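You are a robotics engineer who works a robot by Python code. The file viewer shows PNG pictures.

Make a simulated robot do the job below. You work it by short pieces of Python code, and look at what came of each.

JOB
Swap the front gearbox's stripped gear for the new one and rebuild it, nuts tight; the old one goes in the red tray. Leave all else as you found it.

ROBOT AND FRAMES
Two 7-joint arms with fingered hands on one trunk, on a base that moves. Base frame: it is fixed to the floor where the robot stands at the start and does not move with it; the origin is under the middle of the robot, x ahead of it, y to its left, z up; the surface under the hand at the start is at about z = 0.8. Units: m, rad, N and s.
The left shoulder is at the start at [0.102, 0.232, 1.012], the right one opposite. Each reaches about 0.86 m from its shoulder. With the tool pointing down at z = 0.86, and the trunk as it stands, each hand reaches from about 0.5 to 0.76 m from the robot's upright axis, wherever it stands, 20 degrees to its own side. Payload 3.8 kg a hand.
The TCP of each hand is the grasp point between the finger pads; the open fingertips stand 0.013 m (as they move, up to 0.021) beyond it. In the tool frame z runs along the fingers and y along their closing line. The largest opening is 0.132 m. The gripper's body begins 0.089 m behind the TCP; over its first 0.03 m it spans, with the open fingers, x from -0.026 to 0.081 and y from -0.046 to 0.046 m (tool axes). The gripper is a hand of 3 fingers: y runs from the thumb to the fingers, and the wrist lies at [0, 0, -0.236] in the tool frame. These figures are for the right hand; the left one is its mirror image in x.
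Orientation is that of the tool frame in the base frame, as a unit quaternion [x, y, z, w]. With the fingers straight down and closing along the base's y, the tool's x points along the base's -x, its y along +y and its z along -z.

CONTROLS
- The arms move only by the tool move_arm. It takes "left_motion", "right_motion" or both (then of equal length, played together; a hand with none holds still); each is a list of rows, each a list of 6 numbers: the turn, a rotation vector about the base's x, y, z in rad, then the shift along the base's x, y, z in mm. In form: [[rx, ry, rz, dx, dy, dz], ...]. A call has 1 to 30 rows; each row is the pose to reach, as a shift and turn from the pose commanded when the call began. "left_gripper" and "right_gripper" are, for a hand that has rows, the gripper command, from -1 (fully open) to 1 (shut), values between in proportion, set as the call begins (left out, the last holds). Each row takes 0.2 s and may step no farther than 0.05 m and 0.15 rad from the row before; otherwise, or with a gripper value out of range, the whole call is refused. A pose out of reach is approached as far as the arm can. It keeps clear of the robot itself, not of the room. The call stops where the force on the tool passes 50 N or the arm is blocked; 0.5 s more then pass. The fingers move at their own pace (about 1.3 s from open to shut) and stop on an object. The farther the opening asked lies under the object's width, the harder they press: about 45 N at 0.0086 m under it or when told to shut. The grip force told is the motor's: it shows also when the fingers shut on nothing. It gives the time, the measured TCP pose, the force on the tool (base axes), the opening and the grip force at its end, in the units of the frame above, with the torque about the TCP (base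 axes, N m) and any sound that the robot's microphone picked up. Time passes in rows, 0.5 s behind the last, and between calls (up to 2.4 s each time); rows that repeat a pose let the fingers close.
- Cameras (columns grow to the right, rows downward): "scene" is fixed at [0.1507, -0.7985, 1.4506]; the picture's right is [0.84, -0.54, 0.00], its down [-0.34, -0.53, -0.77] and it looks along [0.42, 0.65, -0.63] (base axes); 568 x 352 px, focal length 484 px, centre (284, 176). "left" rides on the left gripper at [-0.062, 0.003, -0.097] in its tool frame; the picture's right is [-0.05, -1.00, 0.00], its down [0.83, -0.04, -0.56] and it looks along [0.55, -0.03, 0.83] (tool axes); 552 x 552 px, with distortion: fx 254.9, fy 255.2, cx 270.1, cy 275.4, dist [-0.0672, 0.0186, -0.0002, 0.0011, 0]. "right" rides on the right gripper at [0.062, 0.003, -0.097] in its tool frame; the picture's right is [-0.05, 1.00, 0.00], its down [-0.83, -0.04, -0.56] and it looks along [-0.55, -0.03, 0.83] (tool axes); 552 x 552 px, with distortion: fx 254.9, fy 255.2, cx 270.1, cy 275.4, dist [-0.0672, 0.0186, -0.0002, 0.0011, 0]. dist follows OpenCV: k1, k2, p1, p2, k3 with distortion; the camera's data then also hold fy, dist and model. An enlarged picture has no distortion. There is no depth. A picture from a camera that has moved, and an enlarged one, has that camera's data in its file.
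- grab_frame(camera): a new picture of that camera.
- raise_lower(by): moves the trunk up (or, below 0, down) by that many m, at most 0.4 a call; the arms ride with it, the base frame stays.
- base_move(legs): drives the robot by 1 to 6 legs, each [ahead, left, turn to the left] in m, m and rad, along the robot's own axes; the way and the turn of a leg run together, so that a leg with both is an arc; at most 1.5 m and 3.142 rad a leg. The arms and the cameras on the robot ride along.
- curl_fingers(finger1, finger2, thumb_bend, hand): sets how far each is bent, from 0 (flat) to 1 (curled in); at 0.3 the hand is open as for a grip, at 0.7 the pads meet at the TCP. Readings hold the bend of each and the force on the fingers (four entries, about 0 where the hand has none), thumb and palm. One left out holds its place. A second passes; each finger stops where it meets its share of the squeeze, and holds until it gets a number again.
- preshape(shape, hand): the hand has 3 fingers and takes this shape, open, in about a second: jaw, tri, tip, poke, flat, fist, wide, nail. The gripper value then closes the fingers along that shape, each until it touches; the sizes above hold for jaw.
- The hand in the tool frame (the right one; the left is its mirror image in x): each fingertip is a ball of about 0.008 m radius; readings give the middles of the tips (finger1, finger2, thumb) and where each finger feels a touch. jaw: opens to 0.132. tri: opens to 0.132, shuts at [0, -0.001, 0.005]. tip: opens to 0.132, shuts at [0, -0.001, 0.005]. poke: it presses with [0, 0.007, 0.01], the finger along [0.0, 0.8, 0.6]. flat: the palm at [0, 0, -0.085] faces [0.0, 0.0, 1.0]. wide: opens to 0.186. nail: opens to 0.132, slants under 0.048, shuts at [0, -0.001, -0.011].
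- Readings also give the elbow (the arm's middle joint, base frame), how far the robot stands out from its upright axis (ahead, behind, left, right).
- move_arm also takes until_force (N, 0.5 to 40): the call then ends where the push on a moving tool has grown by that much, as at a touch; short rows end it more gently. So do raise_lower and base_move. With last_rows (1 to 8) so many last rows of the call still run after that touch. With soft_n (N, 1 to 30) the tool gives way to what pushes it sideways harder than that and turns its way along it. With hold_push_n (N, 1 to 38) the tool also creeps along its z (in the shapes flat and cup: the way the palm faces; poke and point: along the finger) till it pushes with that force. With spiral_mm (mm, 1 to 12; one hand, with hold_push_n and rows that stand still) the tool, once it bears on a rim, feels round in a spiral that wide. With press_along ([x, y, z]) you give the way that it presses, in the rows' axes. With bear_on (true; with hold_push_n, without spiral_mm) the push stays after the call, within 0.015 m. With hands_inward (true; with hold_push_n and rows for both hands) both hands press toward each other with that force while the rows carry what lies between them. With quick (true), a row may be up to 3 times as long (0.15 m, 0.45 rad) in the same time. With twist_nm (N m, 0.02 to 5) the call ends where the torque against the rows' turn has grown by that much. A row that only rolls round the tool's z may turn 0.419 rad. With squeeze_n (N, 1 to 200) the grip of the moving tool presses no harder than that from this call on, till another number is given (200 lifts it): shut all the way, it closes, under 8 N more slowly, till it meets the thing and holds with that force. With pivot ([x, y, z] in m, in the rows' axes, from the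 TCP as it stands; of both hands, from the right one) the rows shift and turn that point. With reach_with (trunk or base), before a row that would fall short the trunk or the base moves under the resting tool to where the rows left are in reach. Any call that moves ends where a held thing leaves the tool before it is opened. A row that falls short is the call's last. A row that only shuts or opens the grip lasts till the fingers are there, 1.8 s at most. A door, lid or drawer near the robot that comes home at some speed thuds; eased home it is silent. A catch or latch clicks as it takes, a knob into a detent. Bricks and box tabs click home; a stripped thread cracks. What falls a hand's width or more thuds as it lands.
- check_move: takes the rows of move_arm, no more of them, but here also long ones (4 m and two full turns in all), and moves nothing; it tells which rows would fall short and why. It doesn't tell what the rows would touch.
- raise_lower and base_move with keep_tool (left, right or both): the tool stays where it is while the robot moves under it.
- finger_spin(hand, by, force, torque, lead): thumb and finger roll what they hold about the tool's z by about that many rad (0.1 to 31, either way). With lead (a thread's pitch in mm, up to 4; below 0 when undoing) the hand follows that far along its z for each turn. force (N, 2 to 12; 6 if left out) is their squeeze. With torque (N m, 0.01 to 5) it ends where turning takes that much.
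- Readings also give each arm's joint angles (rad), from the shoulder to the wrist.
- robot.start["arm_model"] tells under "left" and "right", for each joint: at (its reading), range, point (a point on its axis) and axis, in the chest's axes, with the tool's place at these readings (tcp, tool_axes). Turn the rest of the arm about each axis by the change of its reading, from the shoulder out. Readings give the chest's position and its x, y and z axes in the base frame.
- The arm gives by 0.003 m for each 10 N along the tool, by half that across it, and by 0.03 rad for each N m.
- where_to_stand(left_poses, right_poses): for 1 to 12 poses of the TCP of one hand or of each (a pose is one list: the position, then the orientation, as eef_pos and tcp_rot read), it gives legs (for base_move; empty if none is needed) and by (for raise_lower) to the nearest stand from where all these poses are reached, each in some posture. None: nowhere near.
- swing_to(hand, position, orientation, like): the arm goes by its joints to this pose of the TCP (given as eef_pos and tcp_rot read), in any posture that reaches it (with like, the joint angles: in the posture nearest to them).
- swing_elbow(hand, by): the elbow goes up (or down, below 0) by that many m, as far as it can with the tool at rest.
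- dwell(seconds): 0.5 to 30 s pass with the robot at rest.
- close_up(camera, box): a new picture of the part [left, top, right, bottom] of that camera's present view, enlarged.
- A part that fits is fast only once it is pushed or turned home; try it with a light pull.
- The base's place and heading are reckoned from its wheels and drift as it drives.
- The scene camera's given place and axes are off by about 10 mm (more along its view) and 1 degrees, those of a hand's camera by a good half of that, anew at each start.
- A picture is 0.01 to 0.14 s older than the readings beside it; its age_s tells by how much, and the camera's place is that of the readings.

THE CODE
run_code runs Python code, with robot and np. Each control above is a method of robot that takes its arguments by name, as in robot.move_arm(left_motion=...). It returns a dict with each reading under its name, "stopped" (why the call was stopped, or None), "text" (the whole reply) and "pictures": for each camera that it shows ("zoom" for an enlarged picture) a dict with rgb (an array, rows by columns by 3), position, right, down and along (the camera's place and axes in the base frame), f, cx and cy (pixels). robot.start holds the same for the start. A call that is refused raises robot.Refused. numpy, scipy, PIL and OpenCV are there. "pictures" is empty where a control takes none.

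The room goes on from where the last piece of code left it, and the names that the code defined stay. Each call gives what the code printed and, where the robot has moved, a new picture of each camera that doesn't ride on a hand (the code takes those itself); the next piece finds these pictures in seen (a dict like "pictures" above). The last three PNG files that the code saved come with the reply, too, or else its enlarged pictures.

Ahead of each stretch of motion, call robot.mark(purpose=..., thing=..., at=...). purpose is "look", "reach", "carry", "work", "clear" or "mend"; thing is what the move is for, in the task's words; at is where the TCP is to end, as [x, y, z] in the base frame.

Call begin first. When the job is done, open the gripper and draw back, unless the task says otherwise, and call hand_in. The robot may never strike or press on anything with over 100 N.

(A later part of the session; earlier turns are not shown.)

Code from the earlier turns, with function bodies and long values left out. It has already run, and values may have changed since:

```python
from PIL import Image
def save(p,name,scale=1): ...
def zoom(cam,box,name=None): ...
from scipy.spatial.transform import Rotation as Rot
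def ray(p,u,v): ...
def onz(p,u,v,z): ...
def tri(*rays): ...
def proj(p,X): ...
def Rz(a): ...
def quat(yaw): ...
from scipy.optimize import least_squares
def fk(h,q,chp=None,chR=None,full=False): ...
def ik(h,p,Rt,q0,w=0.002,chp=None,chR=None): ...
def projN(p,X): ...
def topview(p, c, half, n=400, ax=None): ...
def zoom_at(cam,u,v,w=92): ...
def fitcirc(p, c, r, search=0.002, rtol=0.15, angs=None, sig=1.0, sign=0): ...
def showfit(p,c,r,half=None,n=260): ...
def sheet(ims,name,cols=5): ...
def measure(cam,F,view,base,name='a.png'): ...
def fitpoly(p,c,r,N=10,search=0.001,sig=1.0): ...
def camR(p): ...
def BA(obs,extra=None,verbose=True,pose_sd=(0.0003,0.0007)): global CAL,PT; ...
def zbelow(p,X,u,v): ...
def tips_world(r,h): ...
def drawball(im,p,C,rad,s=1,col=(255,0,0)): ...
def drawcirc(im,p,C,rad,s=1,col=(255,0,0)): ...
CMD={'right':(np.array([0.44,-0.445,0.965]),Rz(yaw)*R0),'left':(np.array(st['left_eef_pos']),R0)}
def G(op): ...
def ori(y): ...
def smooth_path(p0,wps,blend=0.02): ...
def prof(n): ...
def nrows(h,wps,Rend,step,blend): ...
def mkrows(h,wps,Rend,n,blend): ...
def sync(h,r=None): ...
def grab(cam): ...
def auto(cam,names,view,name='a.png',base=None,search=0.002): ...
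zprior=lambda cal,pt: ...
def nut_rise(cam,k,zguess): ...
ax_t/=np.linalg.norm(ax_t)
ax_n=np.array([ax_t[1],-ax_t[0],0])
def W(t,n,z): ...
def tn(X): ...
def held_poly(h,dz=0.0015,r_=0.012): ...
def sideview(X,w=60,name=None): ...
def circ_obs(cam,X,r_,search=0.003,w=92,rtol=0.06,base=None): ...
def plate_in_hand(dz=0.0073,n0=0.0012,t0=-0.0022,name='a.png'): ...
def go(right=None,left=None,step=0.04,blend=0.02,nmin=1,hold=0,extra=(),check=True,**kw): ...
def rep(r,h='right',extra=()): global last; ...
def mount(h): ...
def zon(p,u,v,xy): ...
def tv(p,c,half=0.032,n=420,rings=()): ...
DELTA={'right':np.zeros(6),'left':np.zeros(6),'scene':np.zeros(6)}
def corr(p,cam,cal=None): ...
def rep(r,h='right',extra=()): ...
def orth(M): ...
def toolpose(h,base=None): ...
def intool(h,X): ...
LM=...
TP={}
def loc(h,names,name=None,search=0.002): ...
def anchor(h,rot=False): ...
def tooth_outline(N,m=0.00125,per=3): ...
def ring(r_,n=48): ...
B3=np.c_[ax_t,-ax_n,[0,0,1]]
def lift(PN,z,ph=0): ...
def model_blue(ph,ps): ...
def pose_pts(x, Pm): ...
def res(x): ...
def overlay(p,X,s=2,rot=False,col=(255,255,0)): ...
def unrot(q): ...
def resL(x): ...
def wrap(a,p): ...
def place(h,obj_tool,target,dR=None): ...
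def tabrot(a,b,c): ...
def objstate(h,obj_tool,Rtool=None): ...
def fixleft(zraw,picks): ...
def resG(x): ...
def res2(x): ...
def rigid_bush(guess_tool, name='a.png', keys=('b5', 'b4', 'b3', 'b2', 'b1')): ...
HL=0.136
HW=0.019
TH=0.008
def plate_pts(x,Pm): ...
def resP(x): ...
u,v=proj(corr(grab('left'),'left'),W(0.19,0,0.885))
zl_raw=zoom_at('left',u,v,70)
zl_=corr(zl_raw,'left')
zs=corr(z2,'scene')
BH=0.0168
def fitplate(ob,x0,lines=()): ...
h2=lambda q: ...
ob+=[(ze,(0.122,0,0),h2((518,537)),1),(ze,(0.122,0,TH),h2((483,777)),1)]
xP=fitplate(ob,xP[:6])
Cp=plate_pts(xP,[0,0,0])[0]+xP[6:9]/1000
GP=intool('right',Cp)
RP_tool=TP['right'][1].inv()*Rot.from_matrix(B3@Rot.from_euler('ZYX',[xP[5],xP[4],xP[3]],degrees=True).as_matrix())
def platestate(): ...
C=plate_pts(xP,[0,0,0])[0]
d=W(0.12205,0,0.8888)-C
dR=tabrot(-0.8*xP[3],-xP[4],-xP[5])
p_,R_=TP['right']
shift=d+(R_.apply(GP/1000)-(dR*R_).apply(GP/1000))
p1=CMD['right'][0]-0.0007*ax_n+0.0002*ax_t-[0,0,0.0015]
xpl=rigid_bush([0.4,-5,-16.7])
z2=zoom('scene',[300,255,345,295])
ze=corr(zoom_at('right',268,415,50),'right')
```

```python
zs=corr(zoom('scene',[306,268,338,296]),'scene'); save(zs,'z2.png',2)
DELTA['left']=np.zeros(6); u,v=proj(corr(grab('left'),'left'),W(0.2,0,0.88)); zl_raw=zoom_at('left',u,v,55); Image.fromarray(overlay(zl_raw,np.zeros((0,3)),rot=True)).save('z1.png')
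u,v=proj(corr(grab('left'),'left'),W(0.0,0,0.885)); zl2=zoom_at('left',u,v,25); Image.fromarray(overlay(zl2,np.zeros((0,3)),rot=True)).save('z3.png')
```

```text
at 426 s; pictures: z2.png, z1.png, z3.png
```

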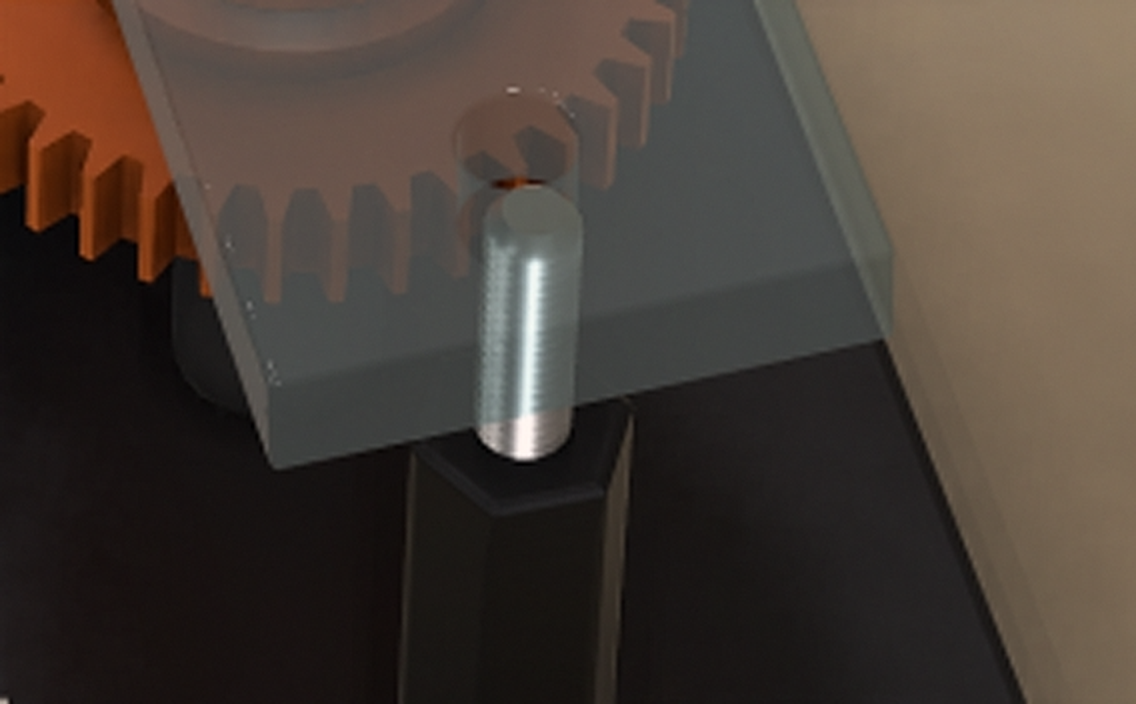

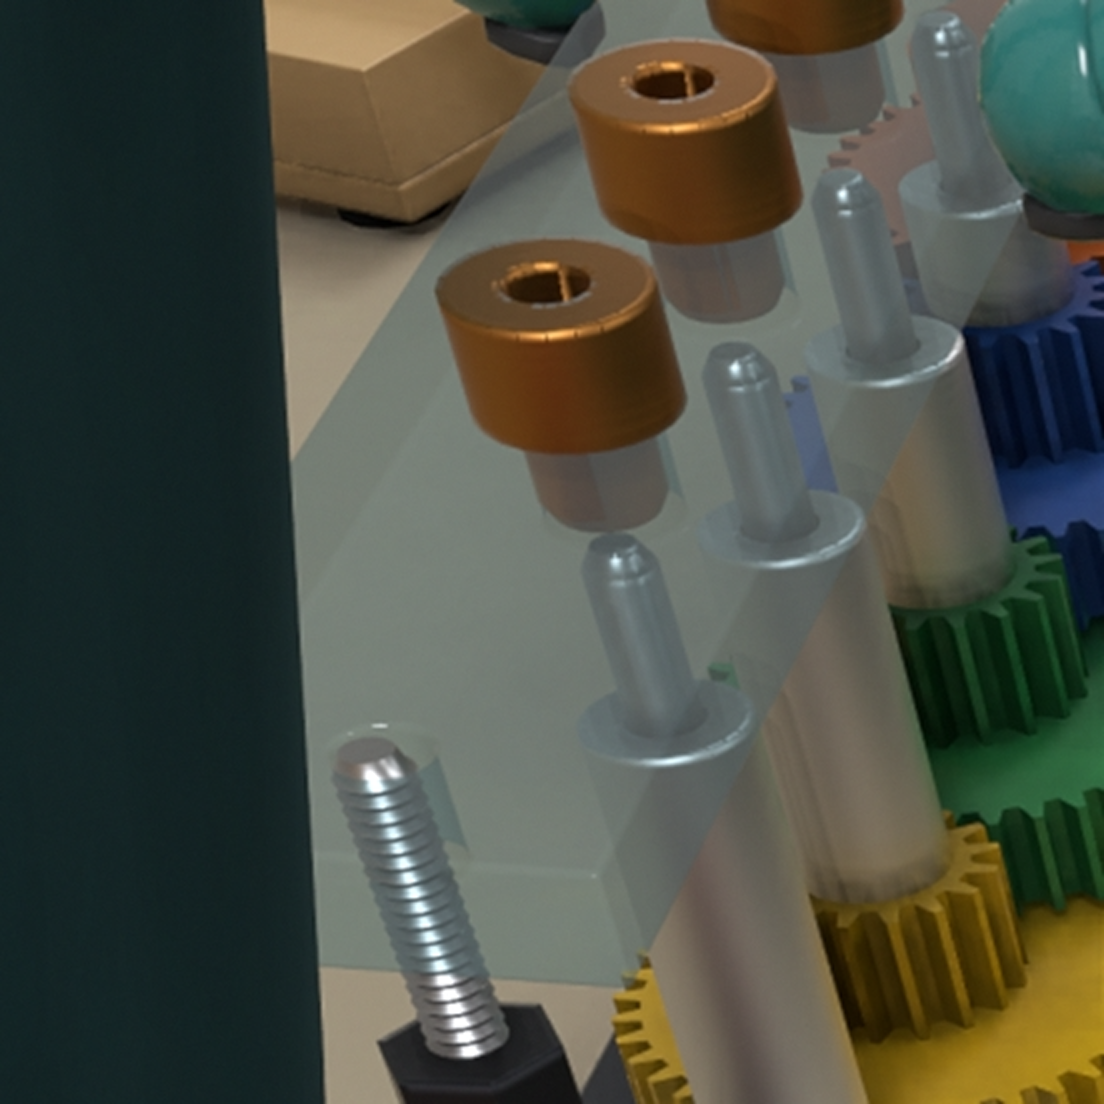

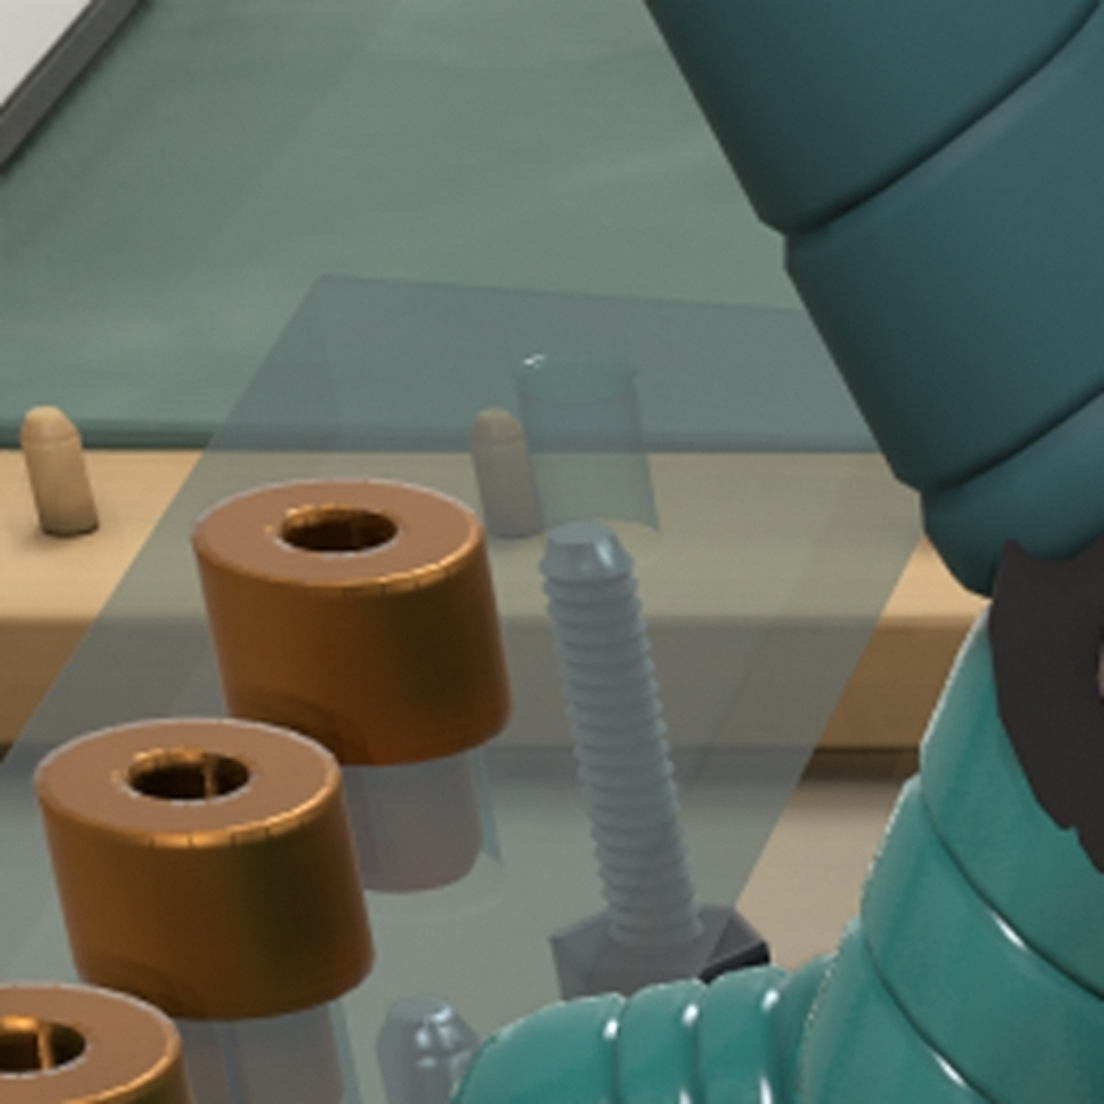

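```python
import inspect
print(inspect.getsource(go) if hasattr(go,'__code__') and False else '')
print(CMD['right'][0], tn(CMD['right'][0]), CMD['right'][1].as_quat())
print(last['text'][:2500])
z1=robot.close_up(camera='scene',box=[300,255,345,295])
from PIL import Image
Image.fromarray(z1['pictures']['zoom']['rgb']).save('a.png')
g=robot.grab_frame(camera='right'); Image.fromarray(g['pictures']['right']['rgb']).save('b.png')
g=robot.grab_frame(camera='left'); Image.fromarray(g['pictures']['left']['rgb']).save('c.png')
```

```text
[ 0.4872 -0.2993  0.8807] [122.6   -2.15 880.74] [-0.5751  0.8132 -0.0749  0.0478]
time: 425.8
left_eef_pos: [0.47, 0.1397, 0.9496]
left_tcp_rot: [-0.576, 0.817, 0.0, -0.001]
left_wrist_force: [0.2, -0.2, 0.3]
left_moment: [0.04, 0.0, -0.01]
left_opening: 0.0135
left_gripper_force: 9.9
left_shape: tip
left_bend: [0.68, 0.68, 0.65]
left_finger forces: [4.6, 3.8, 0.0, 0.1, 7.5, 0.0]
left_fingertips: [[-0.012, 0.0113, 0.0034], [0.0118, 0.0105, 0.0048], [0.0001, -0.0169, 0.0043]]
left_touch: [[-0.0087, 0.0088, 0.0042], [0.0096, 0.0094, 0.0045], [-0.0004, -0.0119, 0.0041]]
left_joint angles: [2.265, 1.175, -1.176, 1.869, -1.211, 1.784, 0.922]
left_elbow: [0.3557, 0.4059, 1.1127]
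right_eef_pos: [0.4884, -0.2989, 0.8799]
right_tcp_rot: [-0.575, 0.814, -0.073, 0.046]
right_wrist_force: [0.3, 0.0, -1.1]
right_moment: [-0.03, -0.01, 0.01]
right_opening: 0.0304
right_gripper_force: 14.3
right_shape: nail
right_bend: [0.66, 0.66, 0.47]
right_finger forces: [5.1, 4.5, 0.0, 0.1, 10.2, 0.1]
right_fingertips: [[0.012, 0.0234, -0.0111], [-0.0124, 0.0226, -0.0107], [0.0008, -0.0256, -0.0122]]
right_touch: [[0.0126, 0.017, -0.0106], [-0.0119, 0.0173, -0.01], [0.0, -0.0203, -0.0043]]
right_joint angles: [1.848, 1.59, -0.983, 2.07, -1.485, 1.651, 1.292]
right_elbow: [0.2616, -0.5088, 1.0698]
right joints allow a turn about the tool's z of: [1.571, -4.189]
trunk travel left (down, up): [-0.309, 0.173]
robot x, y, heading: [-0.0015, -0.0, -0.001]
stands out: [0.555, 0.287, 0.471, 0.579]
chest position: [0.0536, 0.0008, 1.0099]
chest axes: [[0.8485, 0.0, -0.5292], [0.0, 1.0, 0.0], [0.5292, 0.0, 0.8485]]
at 426 s; pictures: a.png, b.png, c.png
```

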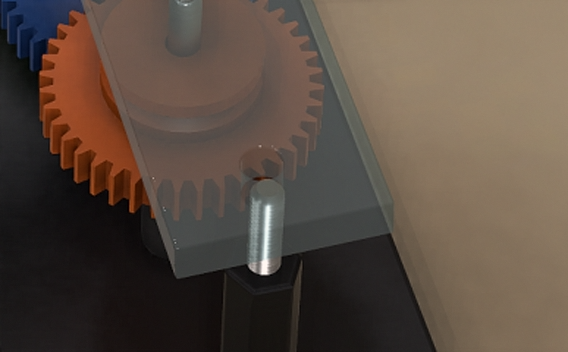

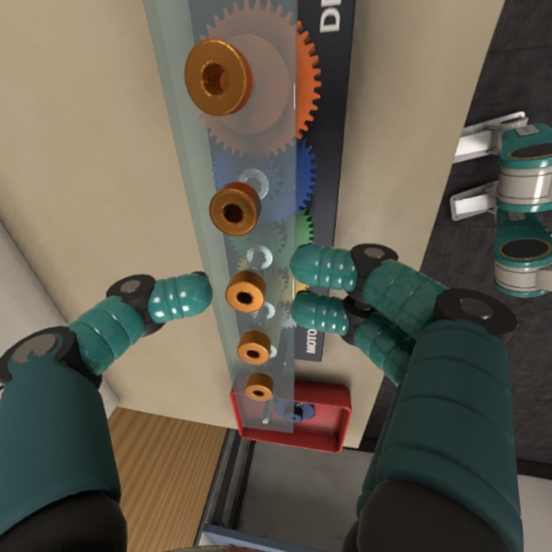

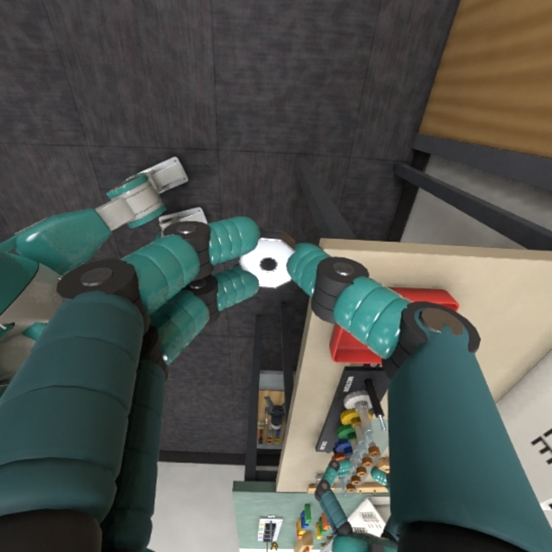

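```python
p0,R0=CMD['right']
t0=tn(p0)
tgt=W((t0[0]-0.1)/1000,(t0[1]+1.0)/1000,t0[2]/1000)
robot.mark(purpose='carry',thing='top plate',at=[float(x) for x in tgt])
r=go(right=dict(p=[tgt],R=R0),nmin=3)
rep(r,'right')
z1=robot.close_up(camera='scene',box=[300,255,345,295])
Image.fromarray(z1['pictures']['zoom']['rgb']).resize((1136,704),Image.LANCZOS).save('a.png')
g=robot.grab_frame(camera='right'); Image.fromarray(g['pictures']['right']['rgb']).save('b.png')
print(tn(np.array(r['right_eef_pos'])))
```

```text
t 426.6 stopped: None
  right tn [124.44  -0.3  878.4 ] ypr [0.01 0.2  0.12] F [0.0, 0.3, -2.2] M [0.0, 0.0, 0.01] open 0.0304 grip 14.1 ff [5.3, 4.7, 0.1, 0.0, 10.0, 0.1] j123 [1.847, 1.587, -0.984]
t 426.6 stopped: None
  right tn [124.44  -0.3  878.4 ] ypr [0.01 0.2  0.12] F [0.0, 0.3, -2.2] M [0.0, 0.0, 0.01] open 0.0304 grip 14.1 ff [5.3, 4.7, 0.1, 0.0, 10.0, 0.1] j123 [1.847, 1.587, -0.984]
[124.44  -0.3  878.4 ]
at 427 s; pictures: scene, a.png, b.png
```

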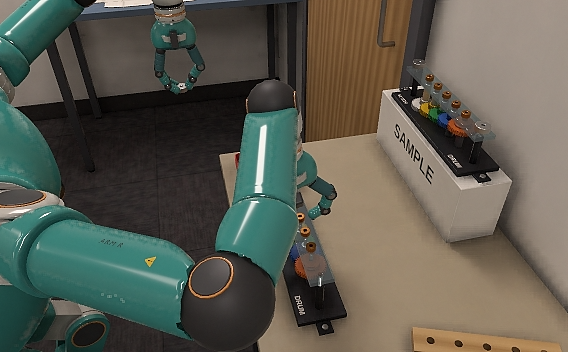

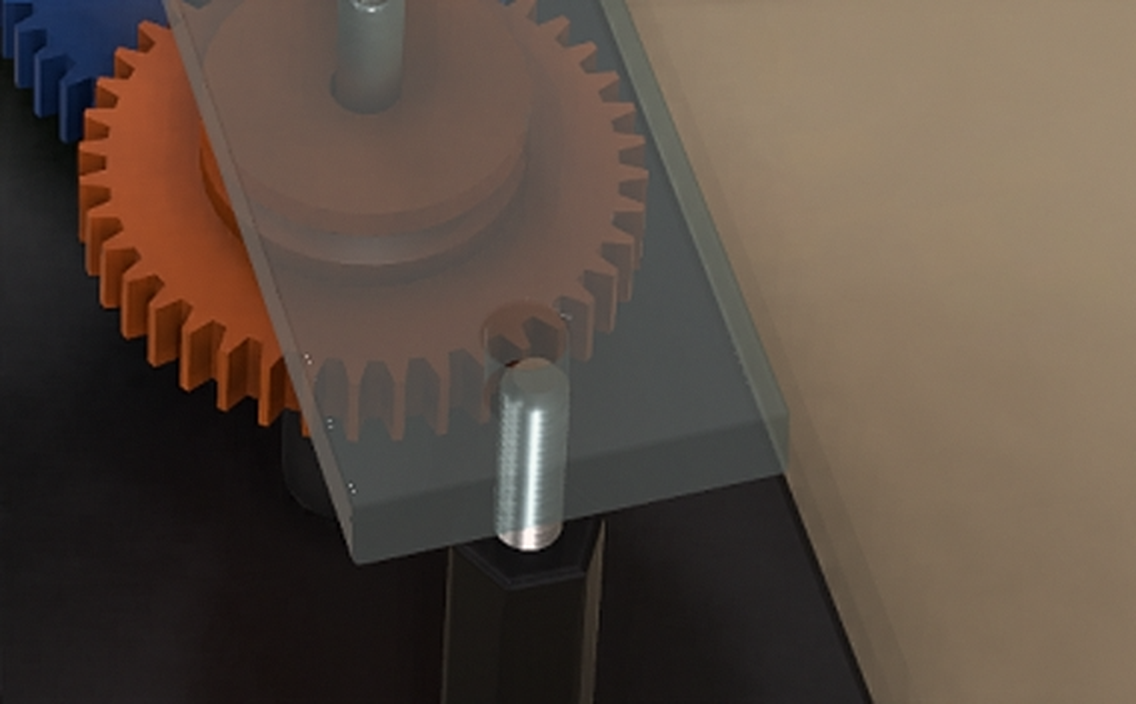

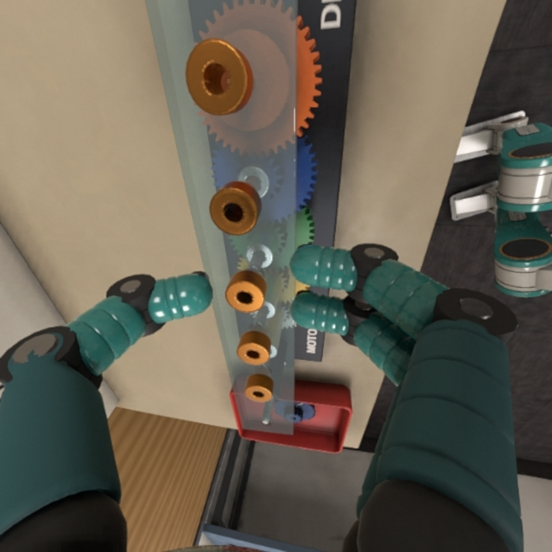

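```python
import inspect
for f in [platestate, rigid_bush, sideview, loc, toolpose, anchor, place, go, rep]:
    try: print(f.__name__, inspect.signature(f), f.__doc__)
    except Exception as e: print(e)
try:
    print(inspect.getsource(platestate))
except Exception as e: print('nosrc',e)
im=sideview(W(0,0,0.885),0.03,'a.png')
im=sideview(W(0.2441,0,0.882),0.03,'b.png')
```

```text
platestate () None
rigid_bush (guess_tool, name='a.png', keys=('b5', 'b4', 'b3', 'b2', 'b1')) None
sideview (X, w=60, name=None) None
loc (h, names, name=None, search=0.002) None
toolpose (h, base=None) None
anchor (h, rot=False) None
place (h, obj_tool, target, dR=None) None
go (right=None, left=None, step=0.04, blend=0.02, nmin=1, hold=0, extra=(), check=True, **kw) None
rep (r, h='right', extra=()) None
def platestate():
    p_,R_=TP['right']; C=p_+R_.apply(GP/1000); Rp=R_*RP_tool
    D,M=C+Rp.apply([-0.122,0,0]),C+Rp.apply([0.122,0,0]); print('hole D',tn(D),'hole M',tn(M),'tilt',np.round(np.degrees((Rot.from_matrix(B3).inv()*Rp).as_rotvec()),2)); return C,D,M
at 427 s; pictures: a.png, b.png
```

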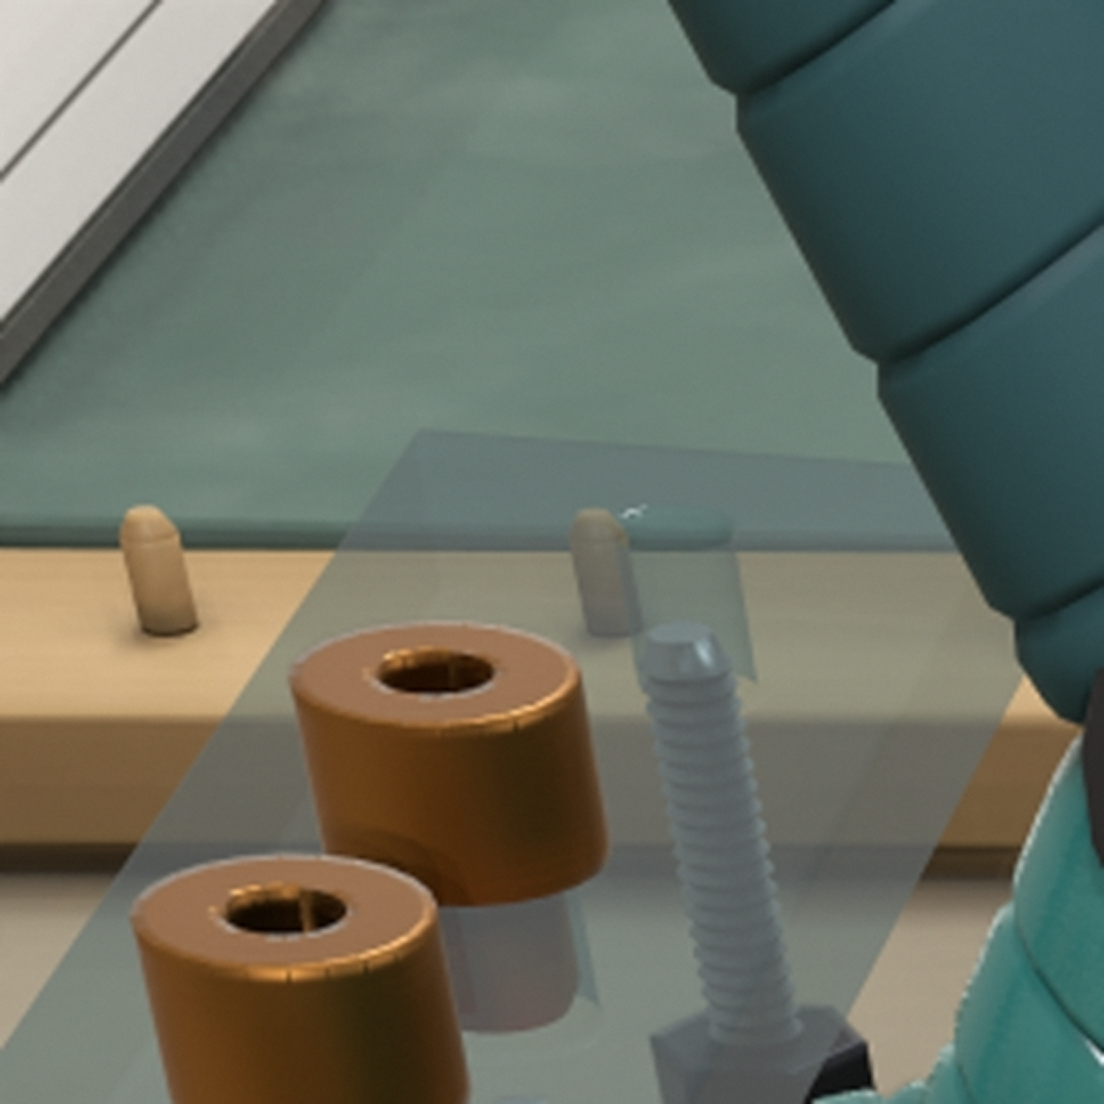

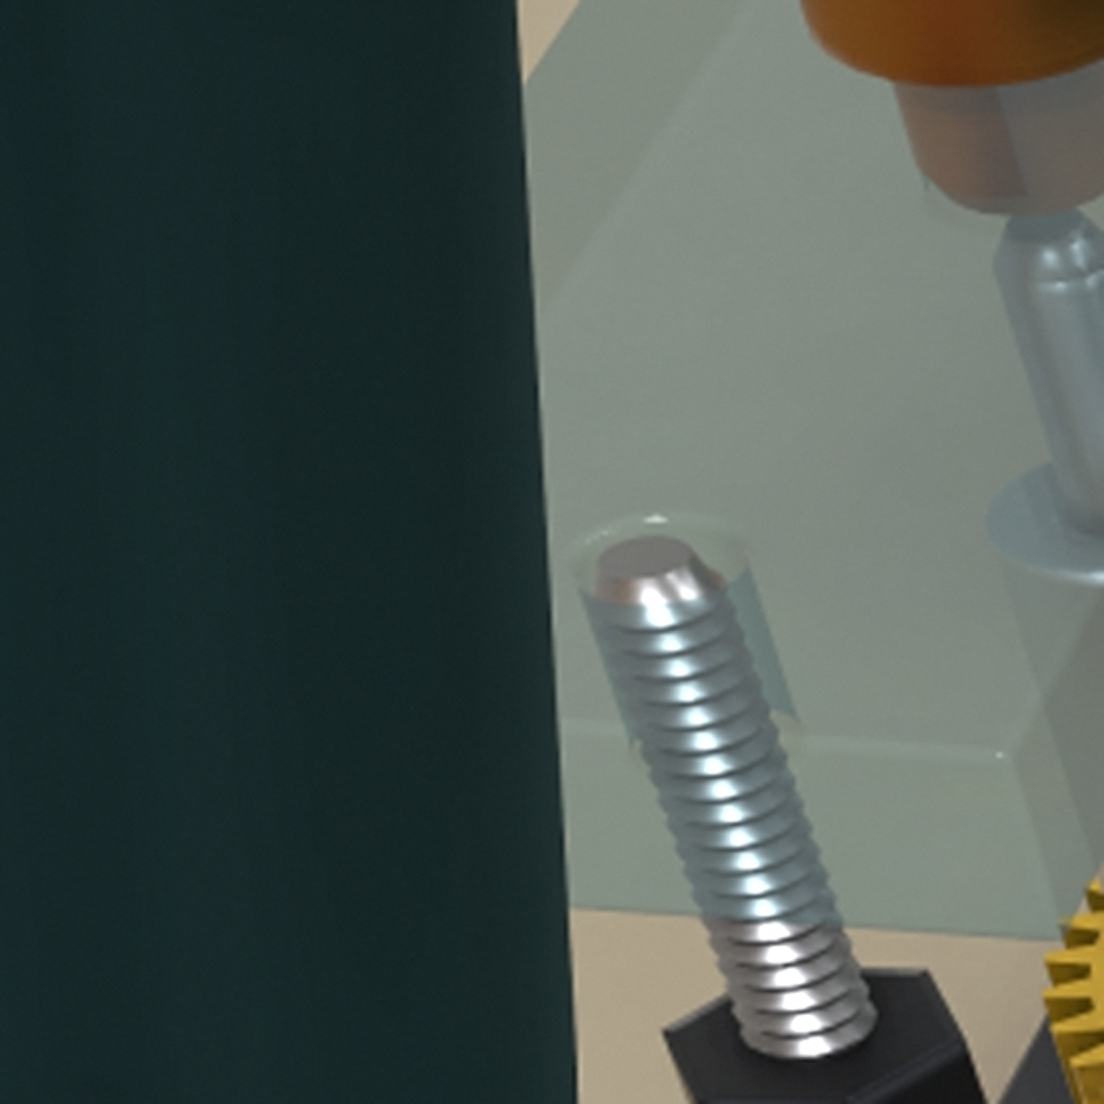

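```python
dR=tabrot(0,-1.4,0)
v=W(0,0,0.88)-W(0.122,0,0.88)
print('DRUM end moves',(dR.apply(v)-v)*1000)
assert (dR.apply(v)-v)[2]<0
p0,R0=CMD['right']; t0=tn(p0)
tgt=W((t0[0])/1000,(t0[1]+0.3)/1000,(t0[2]-3.2)/1000)
robot.mark(purpose='carry',thing='top plate',at=[float(x) for x in tgt])
r=go(right=dict(p=[tgt],R=dR*R0),nmin=4,until_force=4)
z1=robot.close_up(camera='scene',box=[300,255,345,295])
Image.fromarray(z1['pictures']['zoom']['rgb']).resize((1136,704),Image.LANCZOS).save('a.png')
im=sideview(W(0.19,0,0.882),60,'b.png')
g=robot.grab_frame(camera='right'); Image.fromarray(g['pictures']['right']['rgb']).resize((1104,1104),Image.LANCZOS).save('c.png')
```

```text
DRUM end moves [ 0.0122  0.0343 -2.9807]
t 427.6 stopped: None
  right tn [122.94   0.55 876.1 ] ypr [-0.05 -0.31  1.19] F [0.4, 0.4, -1.0] M [0.01, 0.01, 0.0] open 0.0304 grip 14.0 ff [5.5, 4.8, 0.0, 0.0, 10.1, 0.0] j123 [1.833, 1.602, -0.981]
at 428 s; pictures: scene, a.png, b.png, c.png
```

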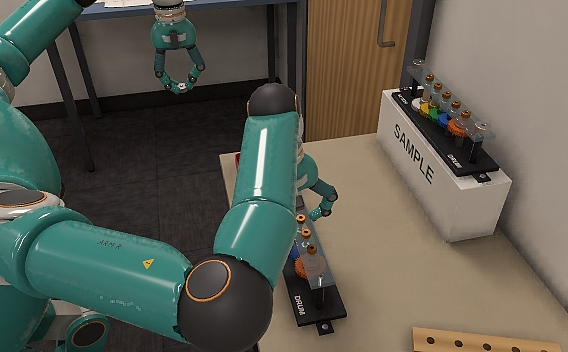

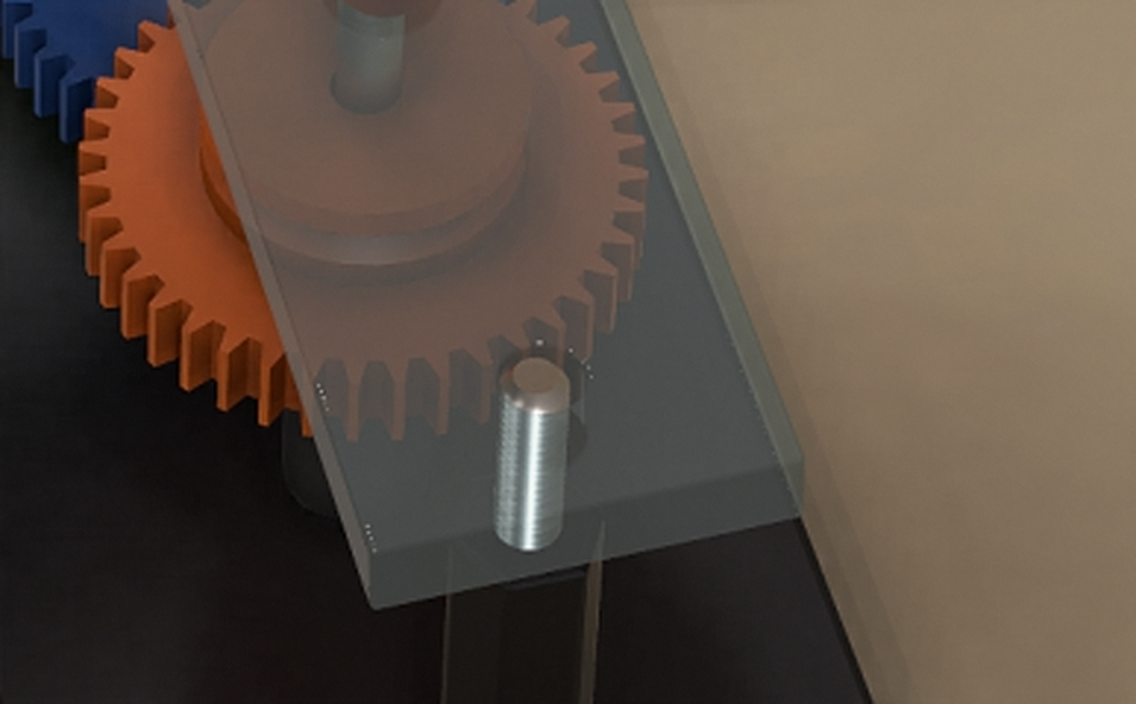

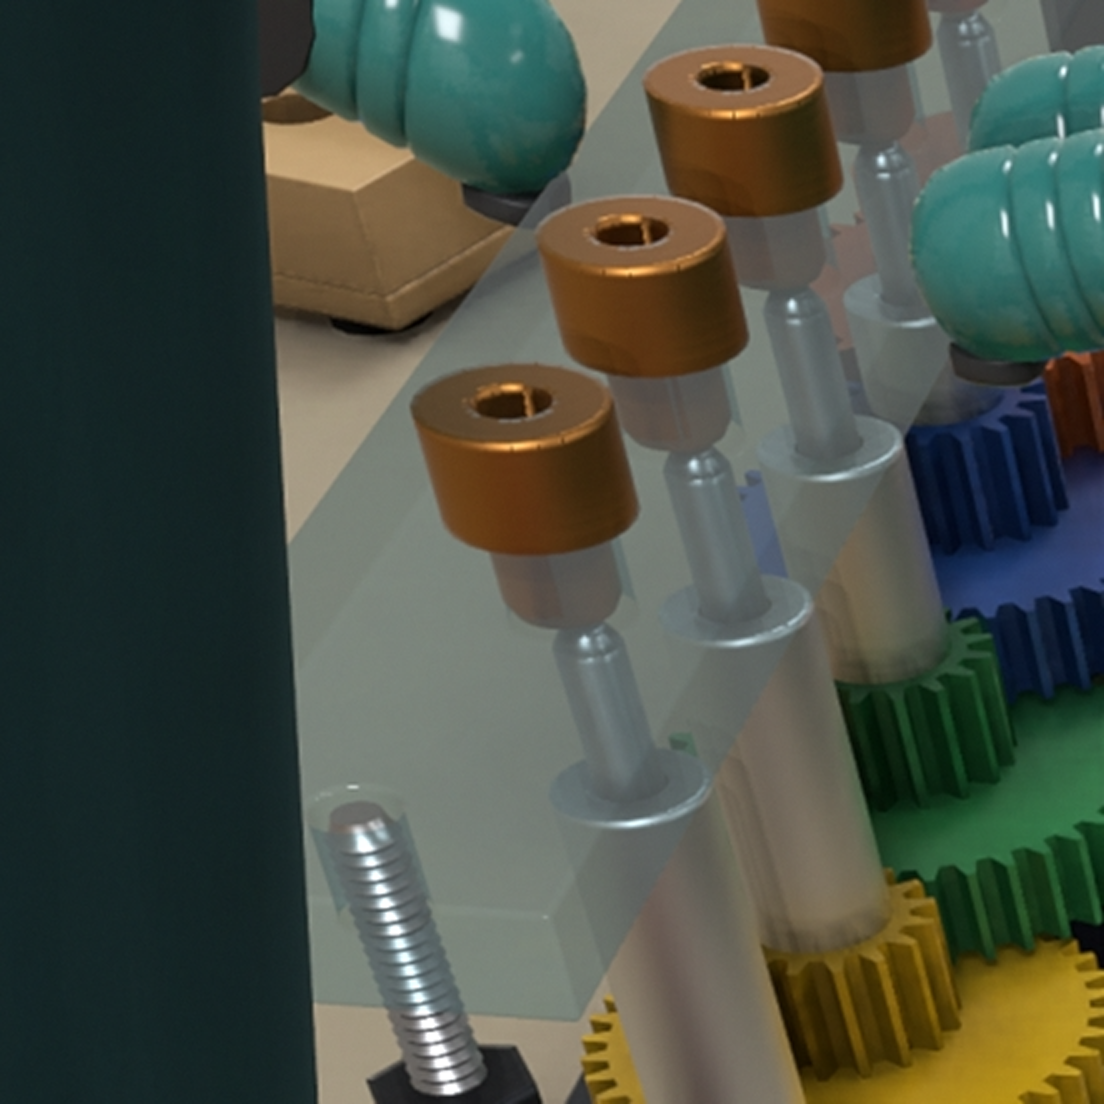

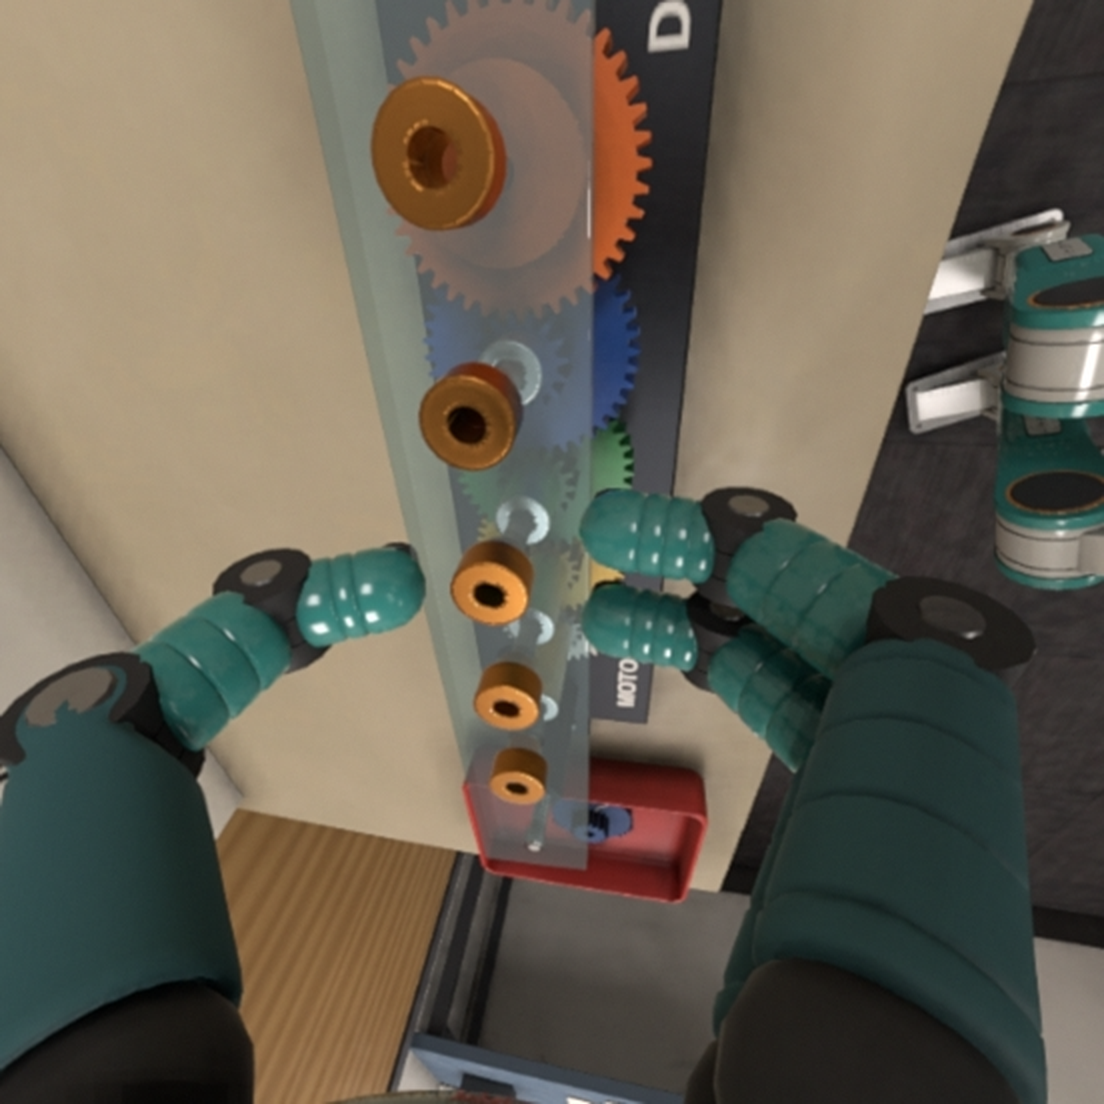

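```python
p0,R0=CMD['right']; t0=tn(p0)
mid=W((t0[0])/1000,(t0[1]-0.45)/1000,(t0[2]-1.0)/1000)
tgt=W((t0[0])/1000,(t0[1]-0.45)/1000,(t0[2]-6.0)/1000)
robot.mark(purpose='carry',thing='top plate',at=[float(x) for x in tgt])
r=go(right=dict(p=[mid,tgt],R=R0),step=0.0012,blend=0.0005,nmin=5,until_force=4)
z1=robot.close_up(camera='scene',box=[285,205,345,295])
Image.fromarray(z1['pictures']['zoom']['rgb']).resize((1136,704),Image.LANCZOS).save('a.png')
im=sideview(W(0.19,0,0.882),60,'b.png')
im=sideview(W(0.07,0,0.882),50,'c.png')
```

```text
t 429.6 stopped: None
  right tn [124.26  -0.24 870.6 ] ypr [-0.04  0.16 -0.13] F [-0.1, 0.2, -1.1] M [-0.02, 0.02, 0.02] open 0.0304 grip 14.3 ff [5.3, 4.9, 0.0, 0.1, 10.1, 0.0] j123 [1.82, 1.6, -0.984]
at 430 s; pictures: scene, a.png, b.png, c.png
```

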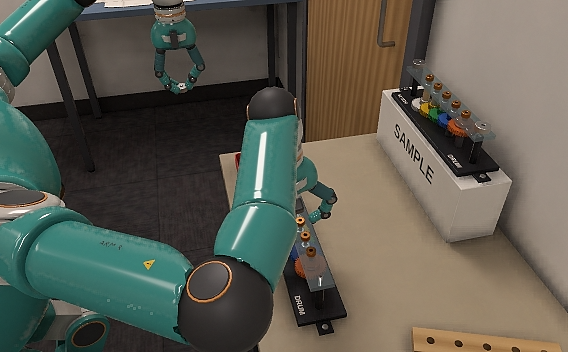

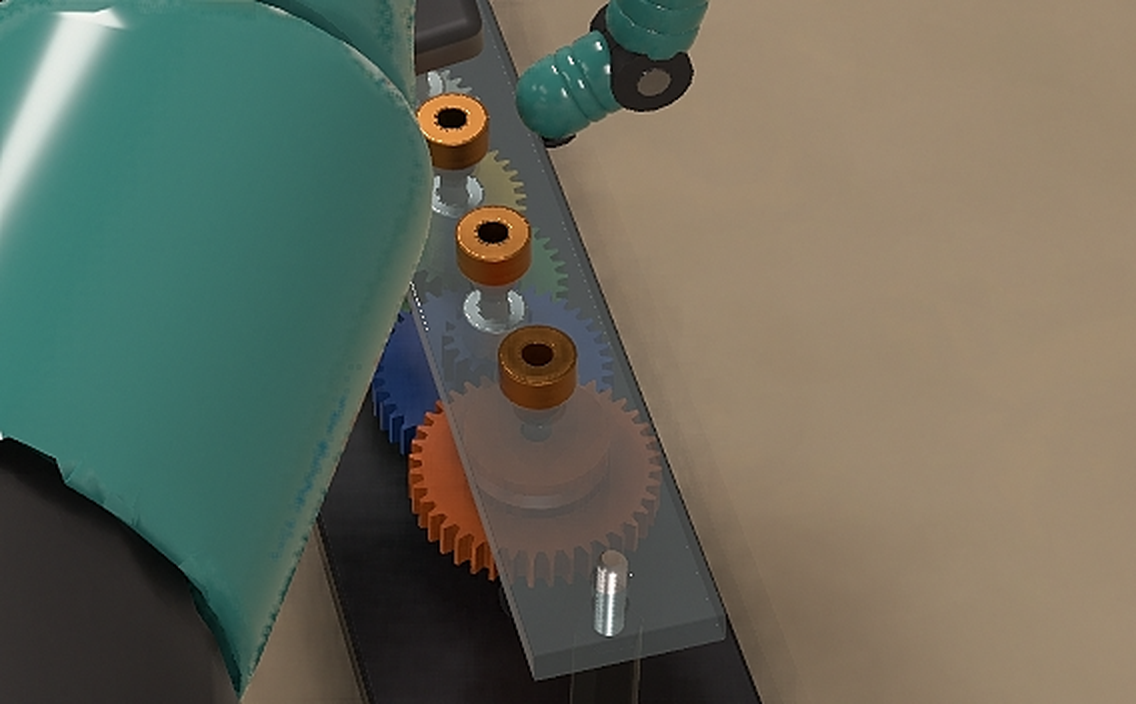

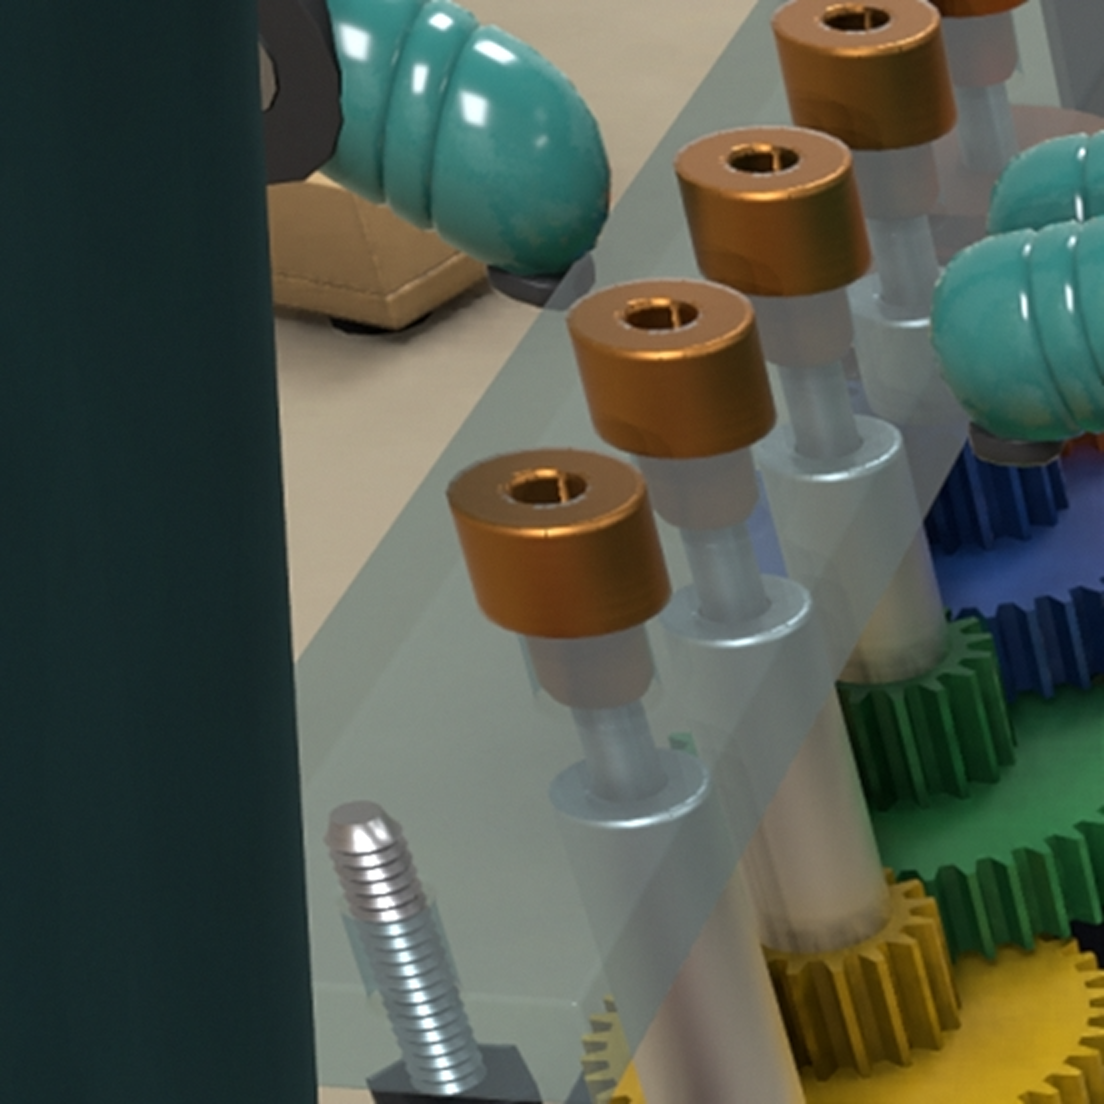

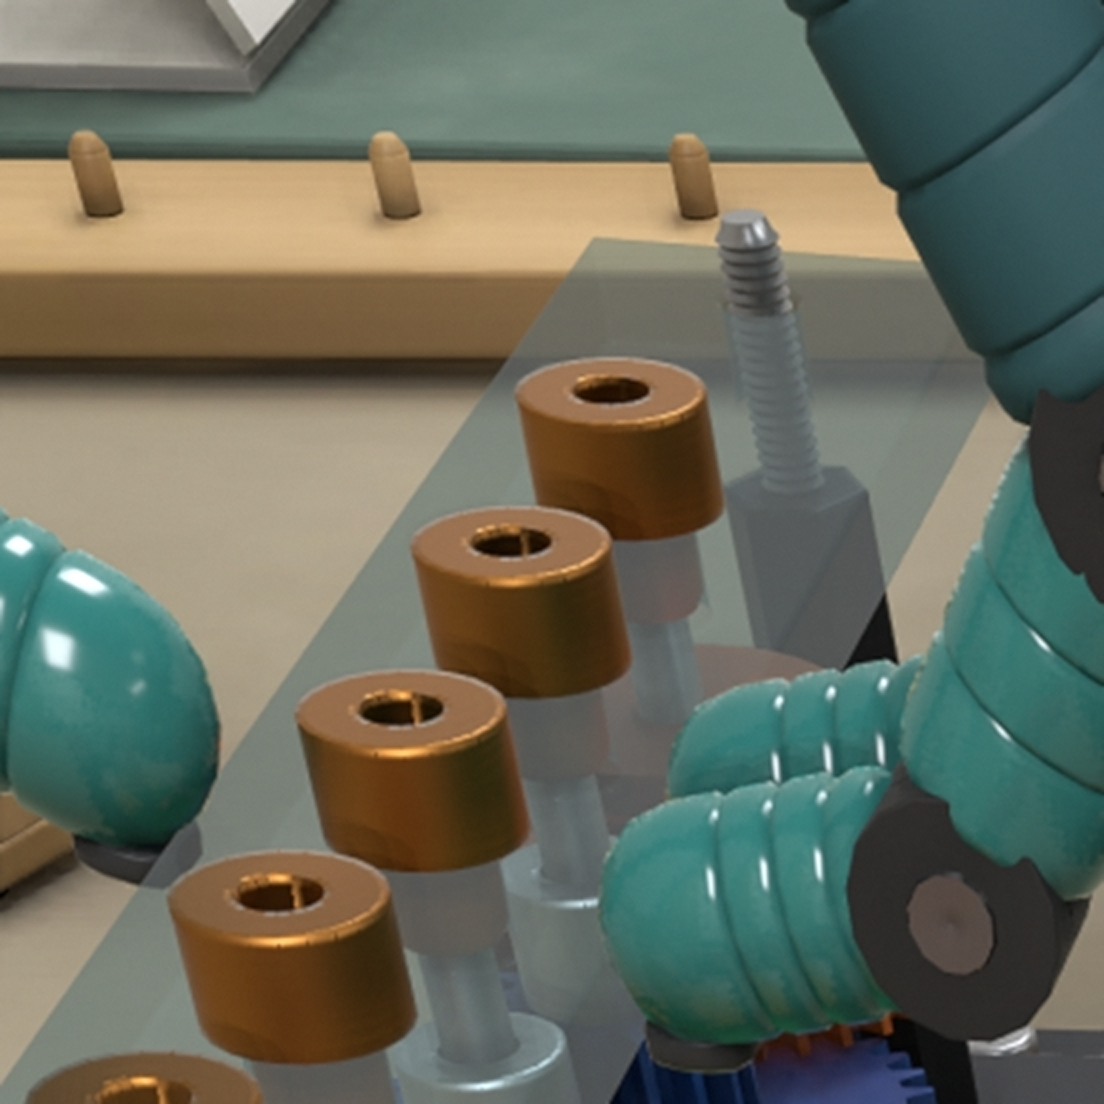

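```python
p0,R0=CMD['right']; t0=tn(p0); print(t0)
tgt=W((t0[0])/1000,(t0[1])/1000,(t0[2]-7.4)/1000)
robot.mark(purpose='carry',thing='top plate',at=[float(x) for x in tgt])
r=go(right=dict(p=[tgt],R=R0),step=0.0012,blend=0.0005,nmin=6,until_force=3)
z1=robot.close_up(camera='scene',box=[285,205,345,295])
Image.fromarray(z1['pictures']['zoom']['rgb']).resize((1136,704),Image.LANCZOS).save('a.png')
im=sideview(W(0.19,0,0.875),60,'b.png')
im=sideview(W(0.07,0,0.875),50,'c.png')
```

```text
[122.5   -1.3  871.54]
t 432.3 stopped: stopped in row 10 (right hand): the force on the tool changed by as much as was asked; the commanded pose now lies on the row's line, as far along as the tool got
  right tn [123.22   0.13 864.3 ] ypr [-0.04  0.16 -0.13] F [0.0, -0.7, -1.9] M [-0.03, 0.03, 0.0] open 0.0304 grip 14.1 ff [5.4, 5.0, 0.1, 0.0, 10.4, 0.0] j123 [1.806, 1.602, -0.988]
at 432 s; pictures: scene, a.png, b.png, c.png
```

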